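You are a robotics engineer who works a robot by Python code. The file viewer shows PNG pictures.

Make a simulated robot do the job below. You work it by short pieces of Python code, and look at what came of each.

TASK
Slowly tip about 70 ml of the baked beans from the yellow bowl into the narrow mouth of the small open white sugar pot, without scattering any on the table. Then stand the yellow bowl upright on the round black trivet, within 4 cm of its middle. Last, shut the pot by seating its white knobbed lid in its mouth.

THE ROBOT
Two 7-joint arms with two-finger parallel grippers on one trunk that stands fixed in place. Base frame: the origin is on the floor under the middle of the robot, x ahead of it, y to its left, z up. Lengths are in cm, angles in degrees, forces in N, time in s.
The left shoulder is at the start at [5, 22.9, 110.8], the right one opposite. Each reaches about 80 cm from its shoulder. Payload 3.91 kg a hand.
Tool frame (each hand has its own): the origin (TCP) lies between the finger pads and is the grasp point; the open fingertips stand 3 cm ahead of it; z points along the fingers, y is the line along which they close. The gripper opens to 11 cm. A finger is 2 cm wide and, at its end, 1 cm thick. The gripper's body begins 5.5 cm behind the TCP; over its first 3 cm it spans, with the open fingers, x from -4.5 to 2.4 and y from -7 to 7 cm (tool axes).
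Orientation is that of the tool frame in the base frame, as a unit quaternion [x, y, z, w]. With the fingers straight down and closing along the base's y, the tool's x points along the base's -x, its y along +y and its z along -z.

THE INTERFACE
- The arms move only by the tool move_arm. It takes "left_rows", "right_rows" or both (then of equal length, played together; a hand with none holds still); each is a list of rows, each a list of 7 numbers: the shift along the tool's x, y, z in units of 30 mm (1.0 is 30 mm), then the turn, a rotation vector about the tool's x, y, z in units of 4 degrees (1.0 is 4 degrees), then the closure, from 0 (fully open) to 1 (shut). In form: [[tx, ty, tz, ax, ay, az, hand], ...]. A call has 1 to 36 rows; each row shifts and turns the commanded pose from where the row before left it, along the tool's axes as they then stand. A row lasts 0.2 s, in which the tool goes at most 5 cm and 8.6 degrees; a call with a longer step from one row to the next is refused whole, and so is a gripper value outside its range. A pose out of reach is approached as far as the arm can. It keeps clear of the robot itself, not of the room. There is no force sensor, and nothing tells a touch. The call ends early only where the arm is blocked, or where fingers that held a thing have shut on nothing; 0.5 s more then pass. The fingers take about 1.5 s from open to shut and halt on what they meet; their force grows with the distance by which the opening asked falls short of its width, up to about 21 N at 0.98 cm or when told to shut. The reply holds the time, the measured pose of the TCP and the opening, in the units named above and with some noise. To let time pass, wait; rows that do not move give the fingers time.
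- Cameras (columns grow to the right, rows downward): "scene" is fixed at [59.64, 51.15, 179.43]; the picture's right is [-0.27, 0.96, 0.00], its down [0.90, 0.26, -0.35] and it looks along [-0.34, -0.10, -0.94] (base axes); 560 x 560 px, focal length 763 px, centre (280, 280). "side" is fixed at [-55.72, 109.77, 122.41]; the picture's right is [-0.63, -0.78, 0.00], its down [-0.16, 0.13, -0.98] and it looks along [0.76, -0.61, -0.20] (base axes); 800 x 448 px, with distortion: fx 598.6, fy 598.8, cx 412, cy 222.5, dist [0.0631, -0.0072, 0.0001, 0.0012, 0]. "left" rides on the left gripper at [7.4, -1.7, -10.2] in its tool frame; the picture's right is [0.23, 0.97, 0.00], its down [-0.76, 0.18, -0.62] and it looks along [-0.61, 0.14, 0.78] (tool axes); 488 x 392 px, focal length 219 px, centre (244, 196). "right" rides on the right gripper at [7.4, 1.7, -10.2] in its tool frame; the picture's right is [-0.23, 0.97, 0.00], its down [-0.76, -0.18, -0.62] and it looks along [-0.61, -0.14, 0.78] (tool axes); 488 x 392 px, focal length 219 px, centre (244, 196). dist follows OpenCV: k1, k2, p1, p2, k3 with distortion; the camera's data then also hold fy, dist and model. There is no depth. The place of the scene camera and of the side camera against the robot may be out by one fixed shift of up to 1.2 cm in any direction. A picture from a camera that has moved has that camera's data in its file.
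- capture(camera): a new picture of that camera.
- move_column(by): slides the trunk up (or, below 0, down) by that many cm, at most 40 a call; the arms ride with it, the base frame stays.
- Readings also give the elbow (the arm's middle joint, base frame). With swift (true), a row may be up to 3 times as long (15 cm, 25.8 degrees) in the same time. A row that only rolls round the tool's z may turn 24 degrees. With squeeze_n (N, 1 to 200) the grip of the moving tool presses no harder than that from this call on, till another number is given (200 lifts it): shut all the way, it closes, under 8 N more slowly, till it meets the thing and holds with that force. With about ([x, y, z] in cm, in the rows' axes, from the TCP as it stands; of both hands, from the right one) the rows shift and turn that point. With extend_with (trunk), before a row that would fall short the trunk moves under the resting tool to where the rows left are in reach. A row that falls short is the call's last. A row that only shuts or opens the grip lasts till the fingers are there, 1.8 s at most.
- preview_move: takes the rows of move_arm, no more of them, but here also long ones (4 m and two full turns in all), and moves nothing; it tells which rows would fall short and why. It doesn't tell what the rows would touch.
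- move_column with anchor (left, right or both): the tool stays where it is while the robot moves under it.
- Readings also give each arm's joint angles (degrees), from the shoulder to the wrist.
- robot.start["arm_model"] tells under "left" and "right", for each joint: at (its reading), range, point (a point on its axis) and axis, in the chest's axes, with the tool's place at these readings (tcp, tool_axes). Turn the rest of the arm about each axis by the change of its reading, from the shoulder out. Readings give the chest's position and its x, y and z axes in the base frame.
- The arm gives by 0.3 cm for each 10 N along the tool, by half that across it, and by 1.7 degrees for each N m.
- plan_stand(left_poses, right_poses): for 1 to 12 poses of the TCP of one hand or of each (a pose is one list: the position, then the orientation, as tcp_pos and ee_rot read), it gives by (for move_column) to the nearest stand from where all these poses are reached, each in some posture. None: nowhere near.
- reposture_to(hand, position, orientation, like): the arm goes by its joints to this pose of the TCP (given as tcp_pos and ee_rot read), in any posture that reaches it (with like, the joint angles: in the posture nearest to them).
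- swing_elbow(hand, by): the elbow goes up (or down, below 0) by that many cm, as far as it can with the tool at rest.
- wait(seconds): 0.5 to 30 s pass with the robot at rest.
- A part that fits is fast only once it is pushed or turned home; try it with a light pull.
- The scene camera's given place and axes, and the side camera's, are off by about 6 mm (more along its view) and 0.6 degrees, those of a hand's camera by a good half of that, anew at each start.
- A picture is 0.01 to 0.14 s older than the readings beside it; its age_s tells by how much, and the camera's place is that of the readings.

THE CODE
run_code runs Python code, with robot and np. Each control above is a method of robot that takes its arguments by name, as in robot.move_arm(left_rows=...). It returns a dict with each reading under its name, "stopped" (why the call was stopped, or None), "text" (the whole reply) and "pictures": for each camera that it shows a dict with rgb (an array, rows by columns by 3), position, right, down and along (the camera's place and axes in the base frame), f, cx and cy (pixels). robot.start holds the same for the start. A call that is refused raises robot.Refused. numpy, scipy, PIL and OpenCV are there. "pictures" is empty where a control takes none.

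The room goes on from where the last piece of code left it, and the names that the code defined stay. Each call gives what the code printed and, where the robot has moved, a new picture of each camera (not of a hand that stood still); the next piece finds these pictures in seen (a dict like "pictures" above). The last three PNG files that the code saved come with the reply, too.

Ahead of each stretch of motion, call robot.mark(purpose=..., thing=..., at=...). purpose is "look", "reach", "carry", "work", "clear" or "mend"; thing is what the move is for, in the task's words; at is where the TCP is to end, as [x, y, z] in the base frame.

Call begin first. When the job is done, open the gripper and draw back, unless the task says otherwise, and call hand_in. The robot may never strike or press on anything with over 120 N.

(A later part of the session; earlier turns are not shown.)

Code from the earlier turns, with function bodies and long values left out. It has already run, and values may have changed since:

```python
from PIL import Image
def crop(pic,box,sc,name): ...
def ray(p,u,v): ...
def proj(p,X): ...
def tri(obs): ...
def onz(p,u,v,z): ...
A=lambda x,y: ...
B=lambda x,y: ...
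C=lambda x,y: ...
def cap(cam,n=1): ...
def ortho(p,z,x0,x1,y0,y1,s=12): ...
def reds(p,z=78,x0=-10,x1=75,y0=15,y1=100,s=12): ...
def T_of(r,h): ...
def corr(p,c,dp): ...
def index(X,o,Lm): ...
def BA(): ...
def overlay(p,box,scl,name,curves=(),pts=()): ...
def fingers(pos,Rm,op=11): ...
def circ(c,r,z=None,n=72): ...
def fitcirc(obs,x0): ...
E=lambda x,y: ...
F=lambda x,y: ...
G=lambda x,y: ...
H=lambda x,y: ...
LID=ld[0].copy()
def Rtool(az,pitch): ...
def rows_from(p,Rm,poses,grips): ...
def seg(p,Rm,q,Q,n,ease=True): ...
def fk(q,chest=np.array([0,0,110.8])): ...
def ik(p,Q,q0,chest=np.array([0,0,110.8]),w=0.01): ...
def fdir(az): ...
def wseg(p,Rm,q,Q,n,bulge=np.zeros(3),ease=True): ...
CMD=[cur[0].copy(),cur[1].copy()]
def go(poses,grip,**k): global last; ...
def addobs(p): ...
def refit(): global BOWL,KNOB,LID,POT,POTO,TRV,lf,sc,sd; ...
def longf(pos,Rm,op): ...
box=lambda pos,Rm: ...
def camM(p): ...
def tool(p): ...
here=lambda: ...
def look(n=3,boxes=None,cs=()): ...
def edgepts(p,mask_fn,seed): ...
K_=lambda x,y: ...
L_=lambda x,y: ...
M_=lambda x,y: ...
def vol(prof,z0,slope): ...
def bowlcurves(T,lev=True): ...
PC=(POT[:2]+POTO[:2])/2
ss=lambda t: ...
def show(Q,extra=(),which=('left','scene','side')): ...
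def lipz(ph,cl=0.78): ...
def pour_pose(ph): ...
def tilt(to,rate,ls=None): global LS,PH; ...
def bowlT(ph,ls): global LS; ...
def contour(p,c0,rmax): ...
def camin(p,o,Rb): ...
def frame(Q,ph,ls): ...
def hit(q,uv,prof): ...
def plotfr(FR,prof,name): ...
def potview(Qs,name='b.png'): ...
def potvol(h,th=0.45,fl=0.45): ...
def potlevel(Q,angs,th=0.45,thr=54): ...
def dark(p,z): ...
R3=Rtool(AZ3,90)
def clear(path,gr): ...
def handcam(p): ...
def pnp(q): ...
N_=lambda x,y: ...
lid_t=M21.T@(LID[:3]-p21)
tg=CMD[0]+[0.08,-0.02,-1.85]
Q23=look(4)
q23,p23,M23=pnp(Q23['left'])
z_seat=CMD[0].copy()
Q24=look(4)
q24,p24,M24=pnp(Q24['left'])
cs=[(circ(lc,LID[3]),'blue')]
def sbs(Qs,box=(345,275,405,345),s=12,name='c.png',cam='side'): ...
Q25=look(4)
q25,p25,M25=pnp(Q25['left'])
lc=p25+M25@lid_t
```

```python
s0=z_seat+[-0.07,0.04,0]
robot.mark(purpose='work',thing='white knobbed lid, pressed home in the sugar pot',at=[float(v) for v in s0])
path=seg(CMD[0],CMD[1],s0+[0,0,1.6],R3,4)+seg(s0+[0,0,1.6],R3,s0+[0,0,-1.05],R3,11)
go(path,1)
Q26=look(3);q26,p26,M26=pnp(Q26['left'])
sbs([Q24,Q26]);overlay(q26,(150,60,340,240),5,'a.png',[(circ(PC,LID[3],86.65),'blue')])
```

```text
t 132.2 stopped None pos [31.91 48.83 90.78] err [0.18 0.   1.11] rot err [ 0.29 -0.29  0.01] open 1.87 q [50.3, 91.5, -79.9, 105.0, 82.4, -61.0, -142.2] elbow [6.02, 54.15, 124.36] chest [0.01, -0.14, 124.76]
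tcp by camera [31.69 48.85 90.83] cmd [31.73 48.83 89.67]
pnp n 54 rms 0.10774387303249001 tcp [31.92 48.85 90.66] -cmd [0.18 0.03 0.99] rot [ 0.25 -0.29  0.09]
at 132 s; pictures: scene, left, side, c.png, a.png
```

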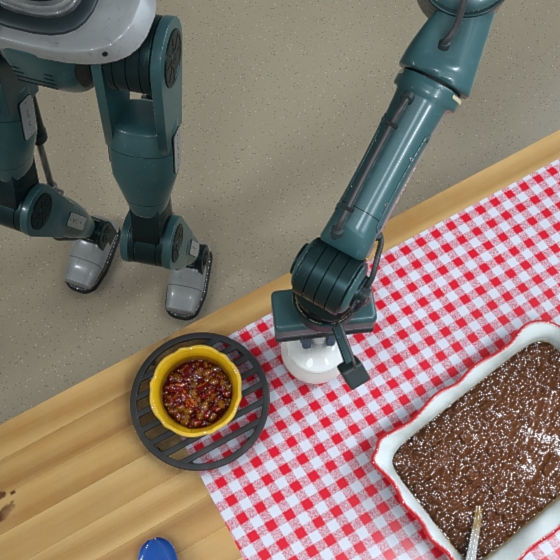

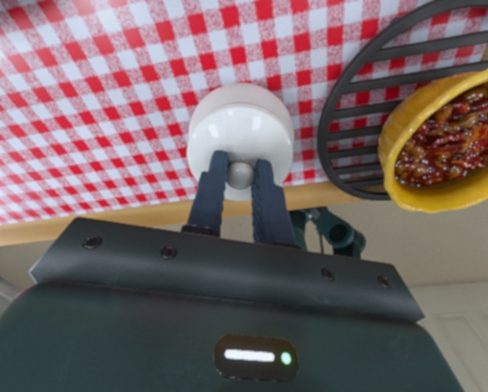

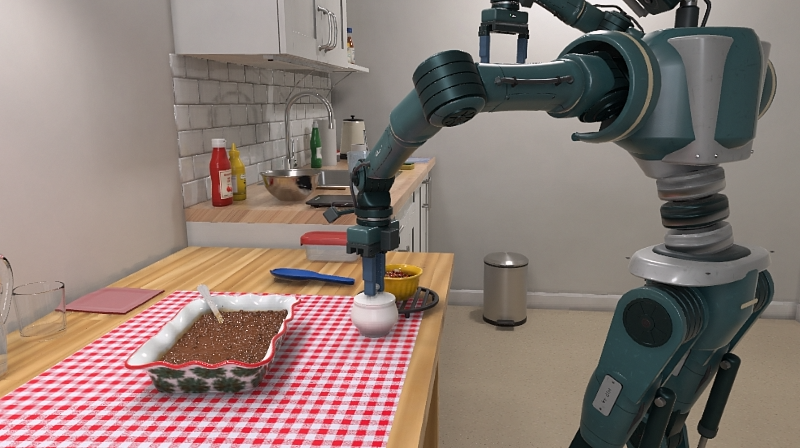

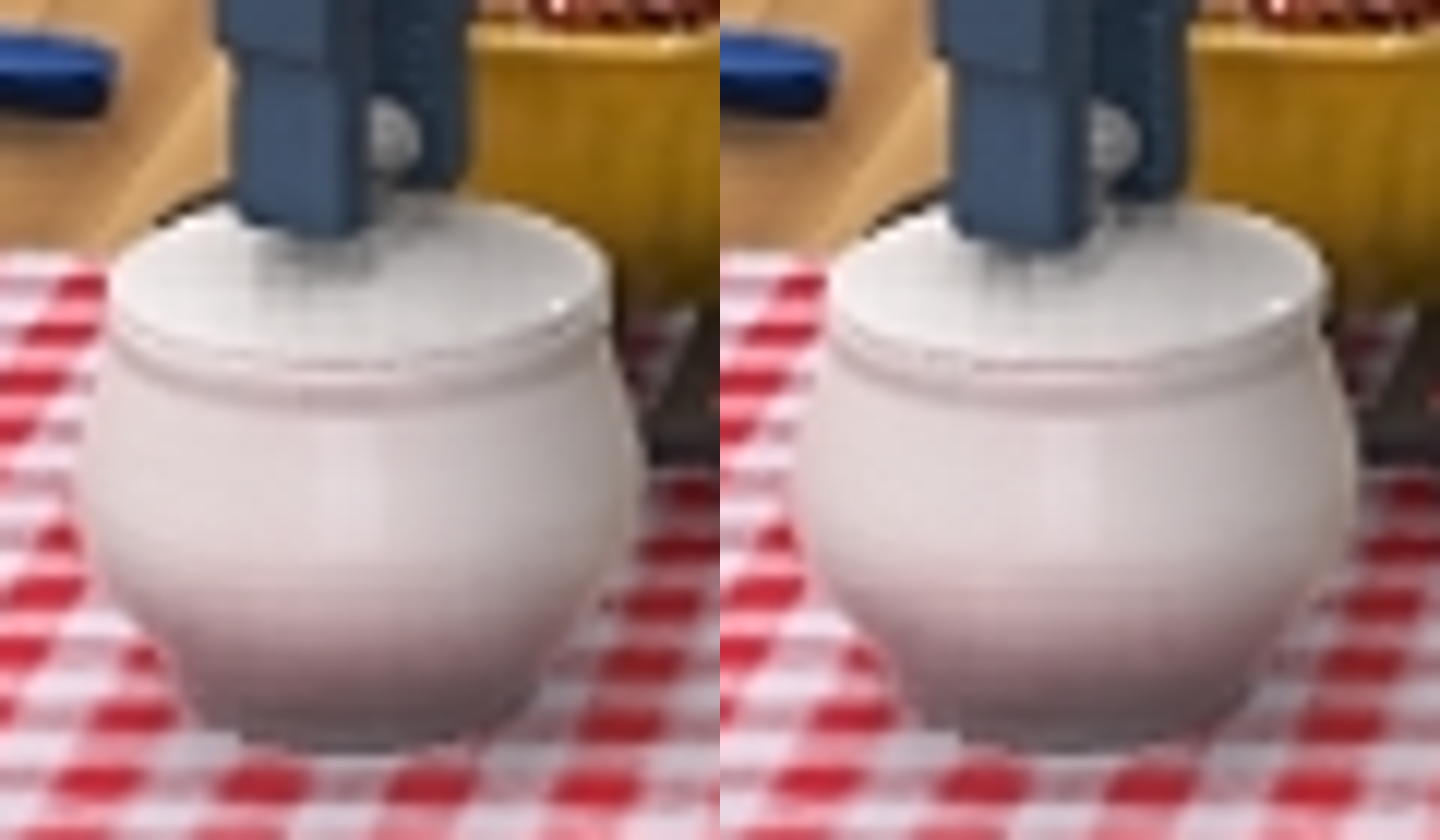

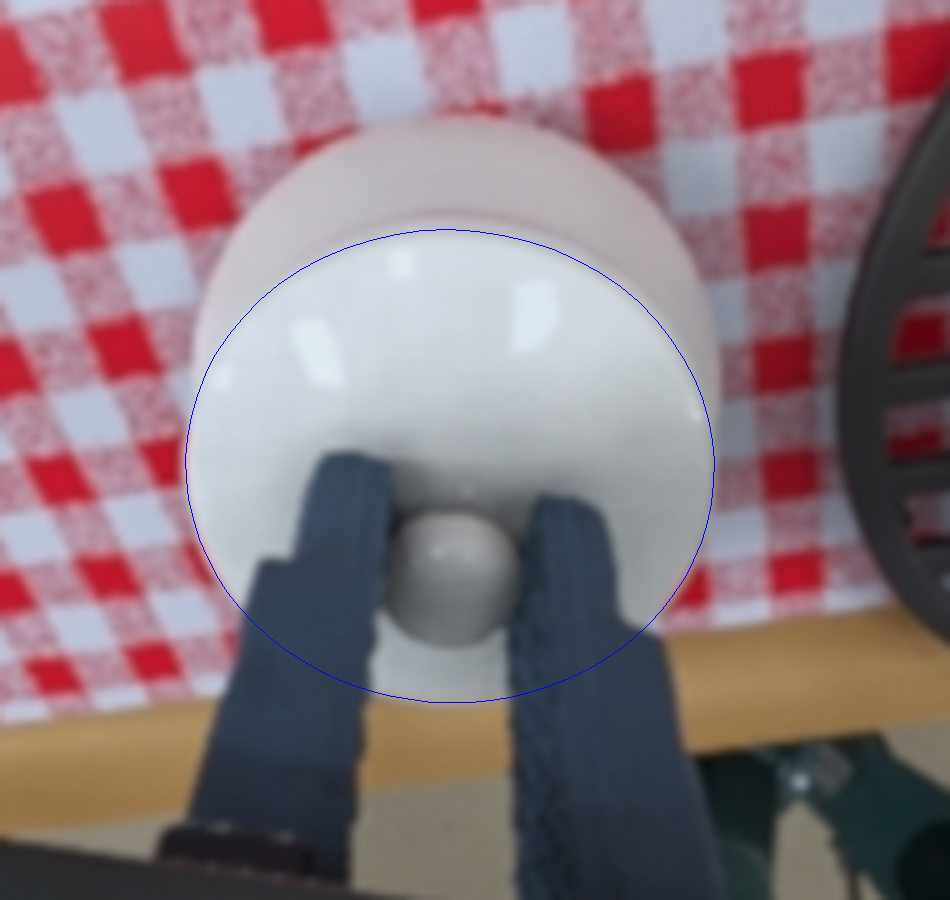

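```python
s1=np.r_[CMD[0][:2],90.58];end=np.array([24,44,106.])
robot.mark(purpose='clear',thing='white knobbed lid',at=[float(v) for v in end])
path=seg(CMD[0],CMD[1],s1,R3,3)+[(s1,R3)];gr=[1,1,1,0.65]
for t in np.linspace(0,1,13)[1:]:
    path.append((np.r_[s1[:2]+(end[:2]-s1[:2])*ss((t-0.3)/0.7),s1[2]+(end[2]-s1[2])*ss(t)],R3));gr.append(0.65*(1-ss(t/0.8)))
pv=robot.preview_move(left_rows=rows_from(*CMD,path,gr))['text'];print(pv);assert 'every row' in pv
go(path,gr)
Q27=look(4)
overlay(Q27['scene'],(110,240,500,530),3.5,'b.png',[(circ(PC,LID[3],86.65),'blue')]);overlay(Q27['side'],(280,250,460,385),7,'c.png');overlay(Q27['left'],(0,0,488,240),3,'a.png')
```

```text
every row is in reach
t 136.0 stopped None pos [ 24.1   43.9  106.23] err [ 0.1  -0.1   0.23] rot err [ 0.36 -0.05  0.01] open 10.99 q [65.6, 113.7, -70.8, 132.5, 94.5, -81.2, -137.9] elbow [-4.26, 51.96, 129.54] chest [-0.06, -0.01, 124.78]
tcp by camera [ 23.9   43.88 106.41] cmd [ 24.  44. 106.]
at 136 s; pictures: scene, left, side, b.png, c.png, a.png
```

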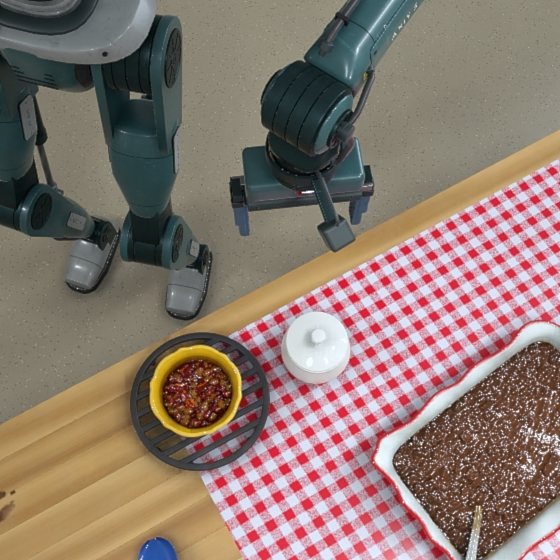

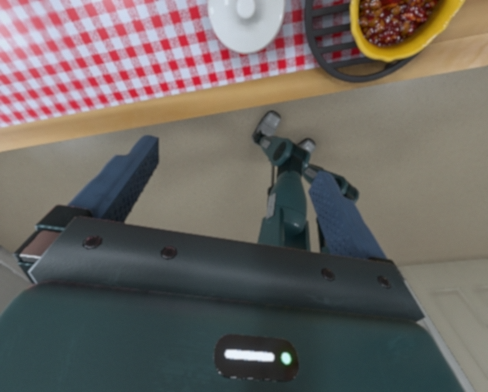

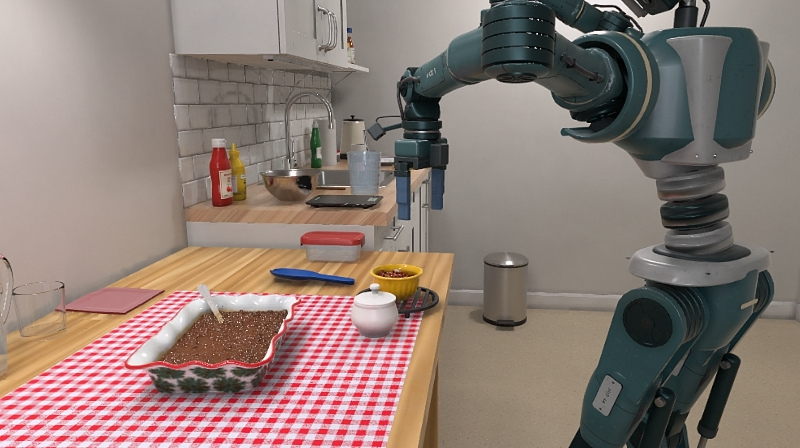

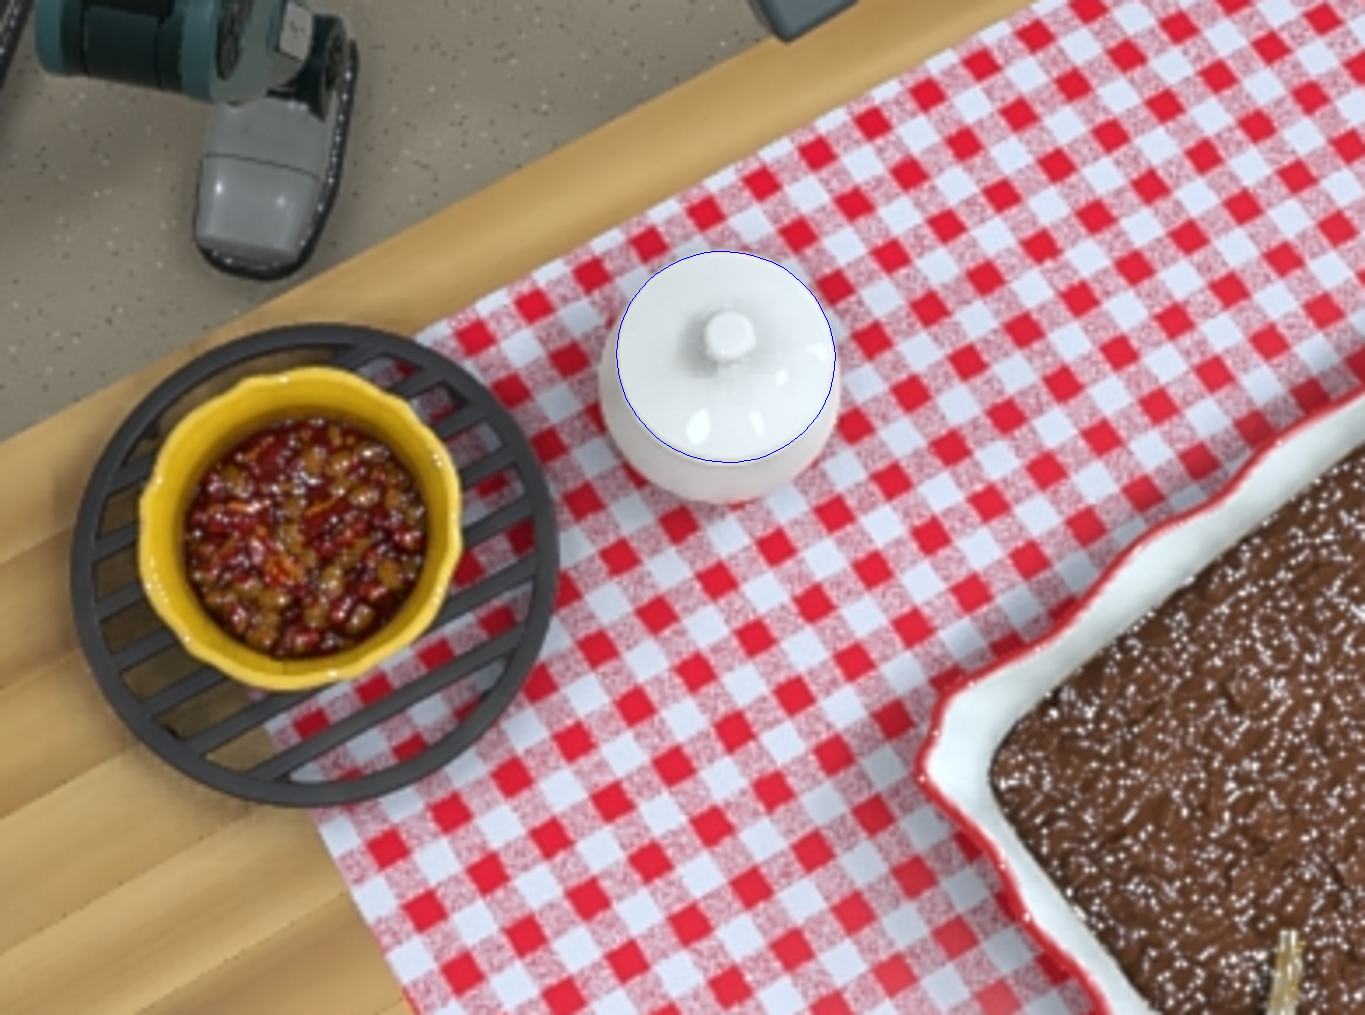

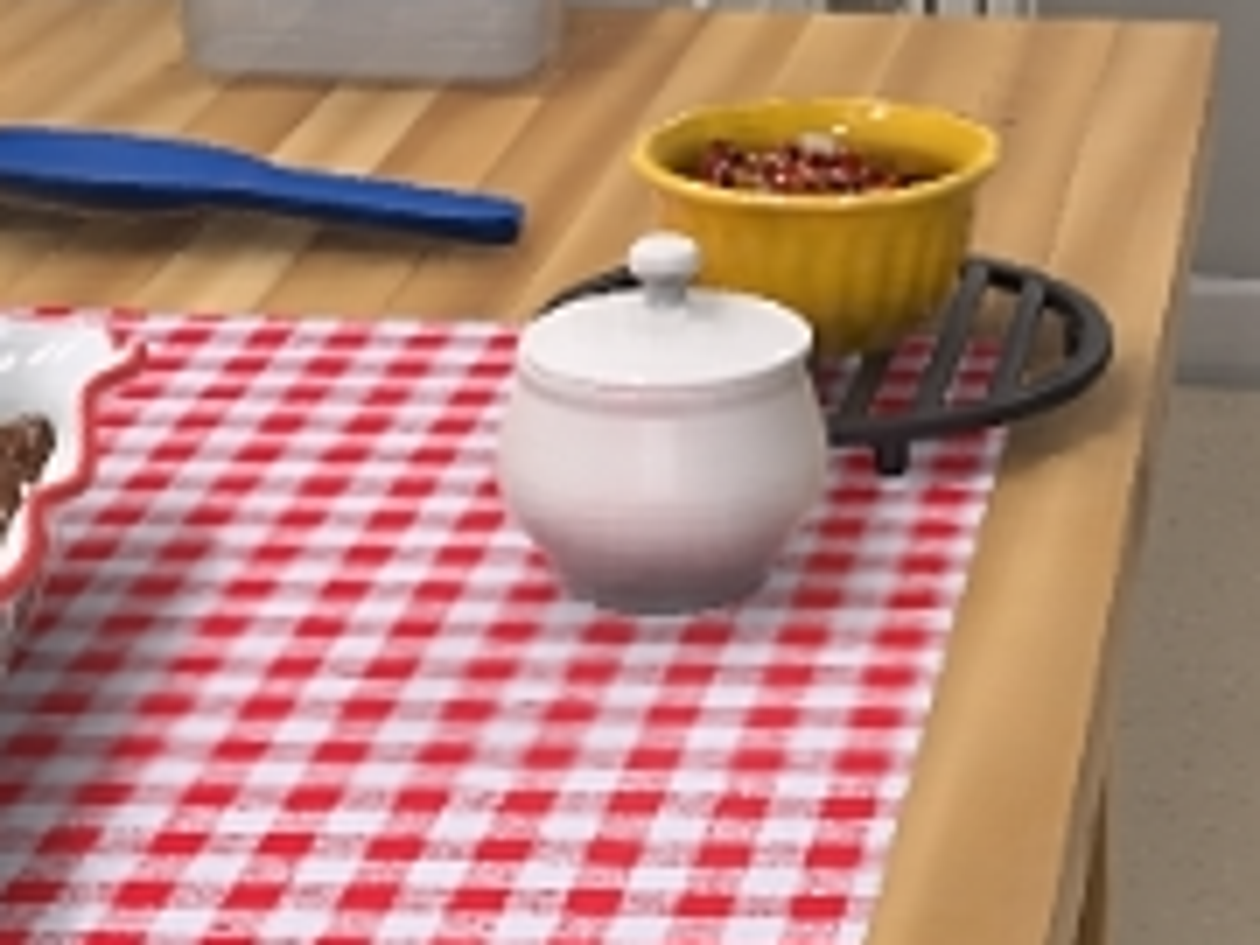

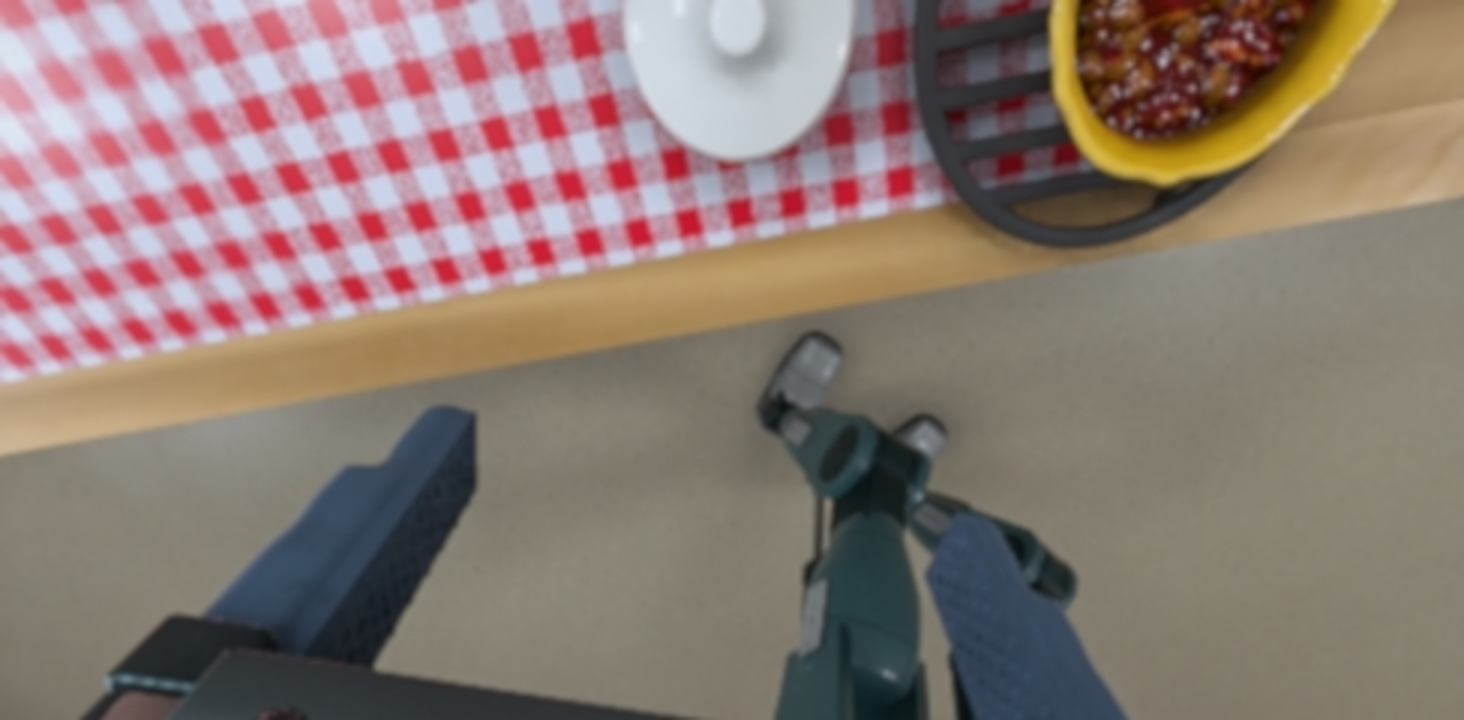

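Request:
hand_in()

```text
Handed in.
```

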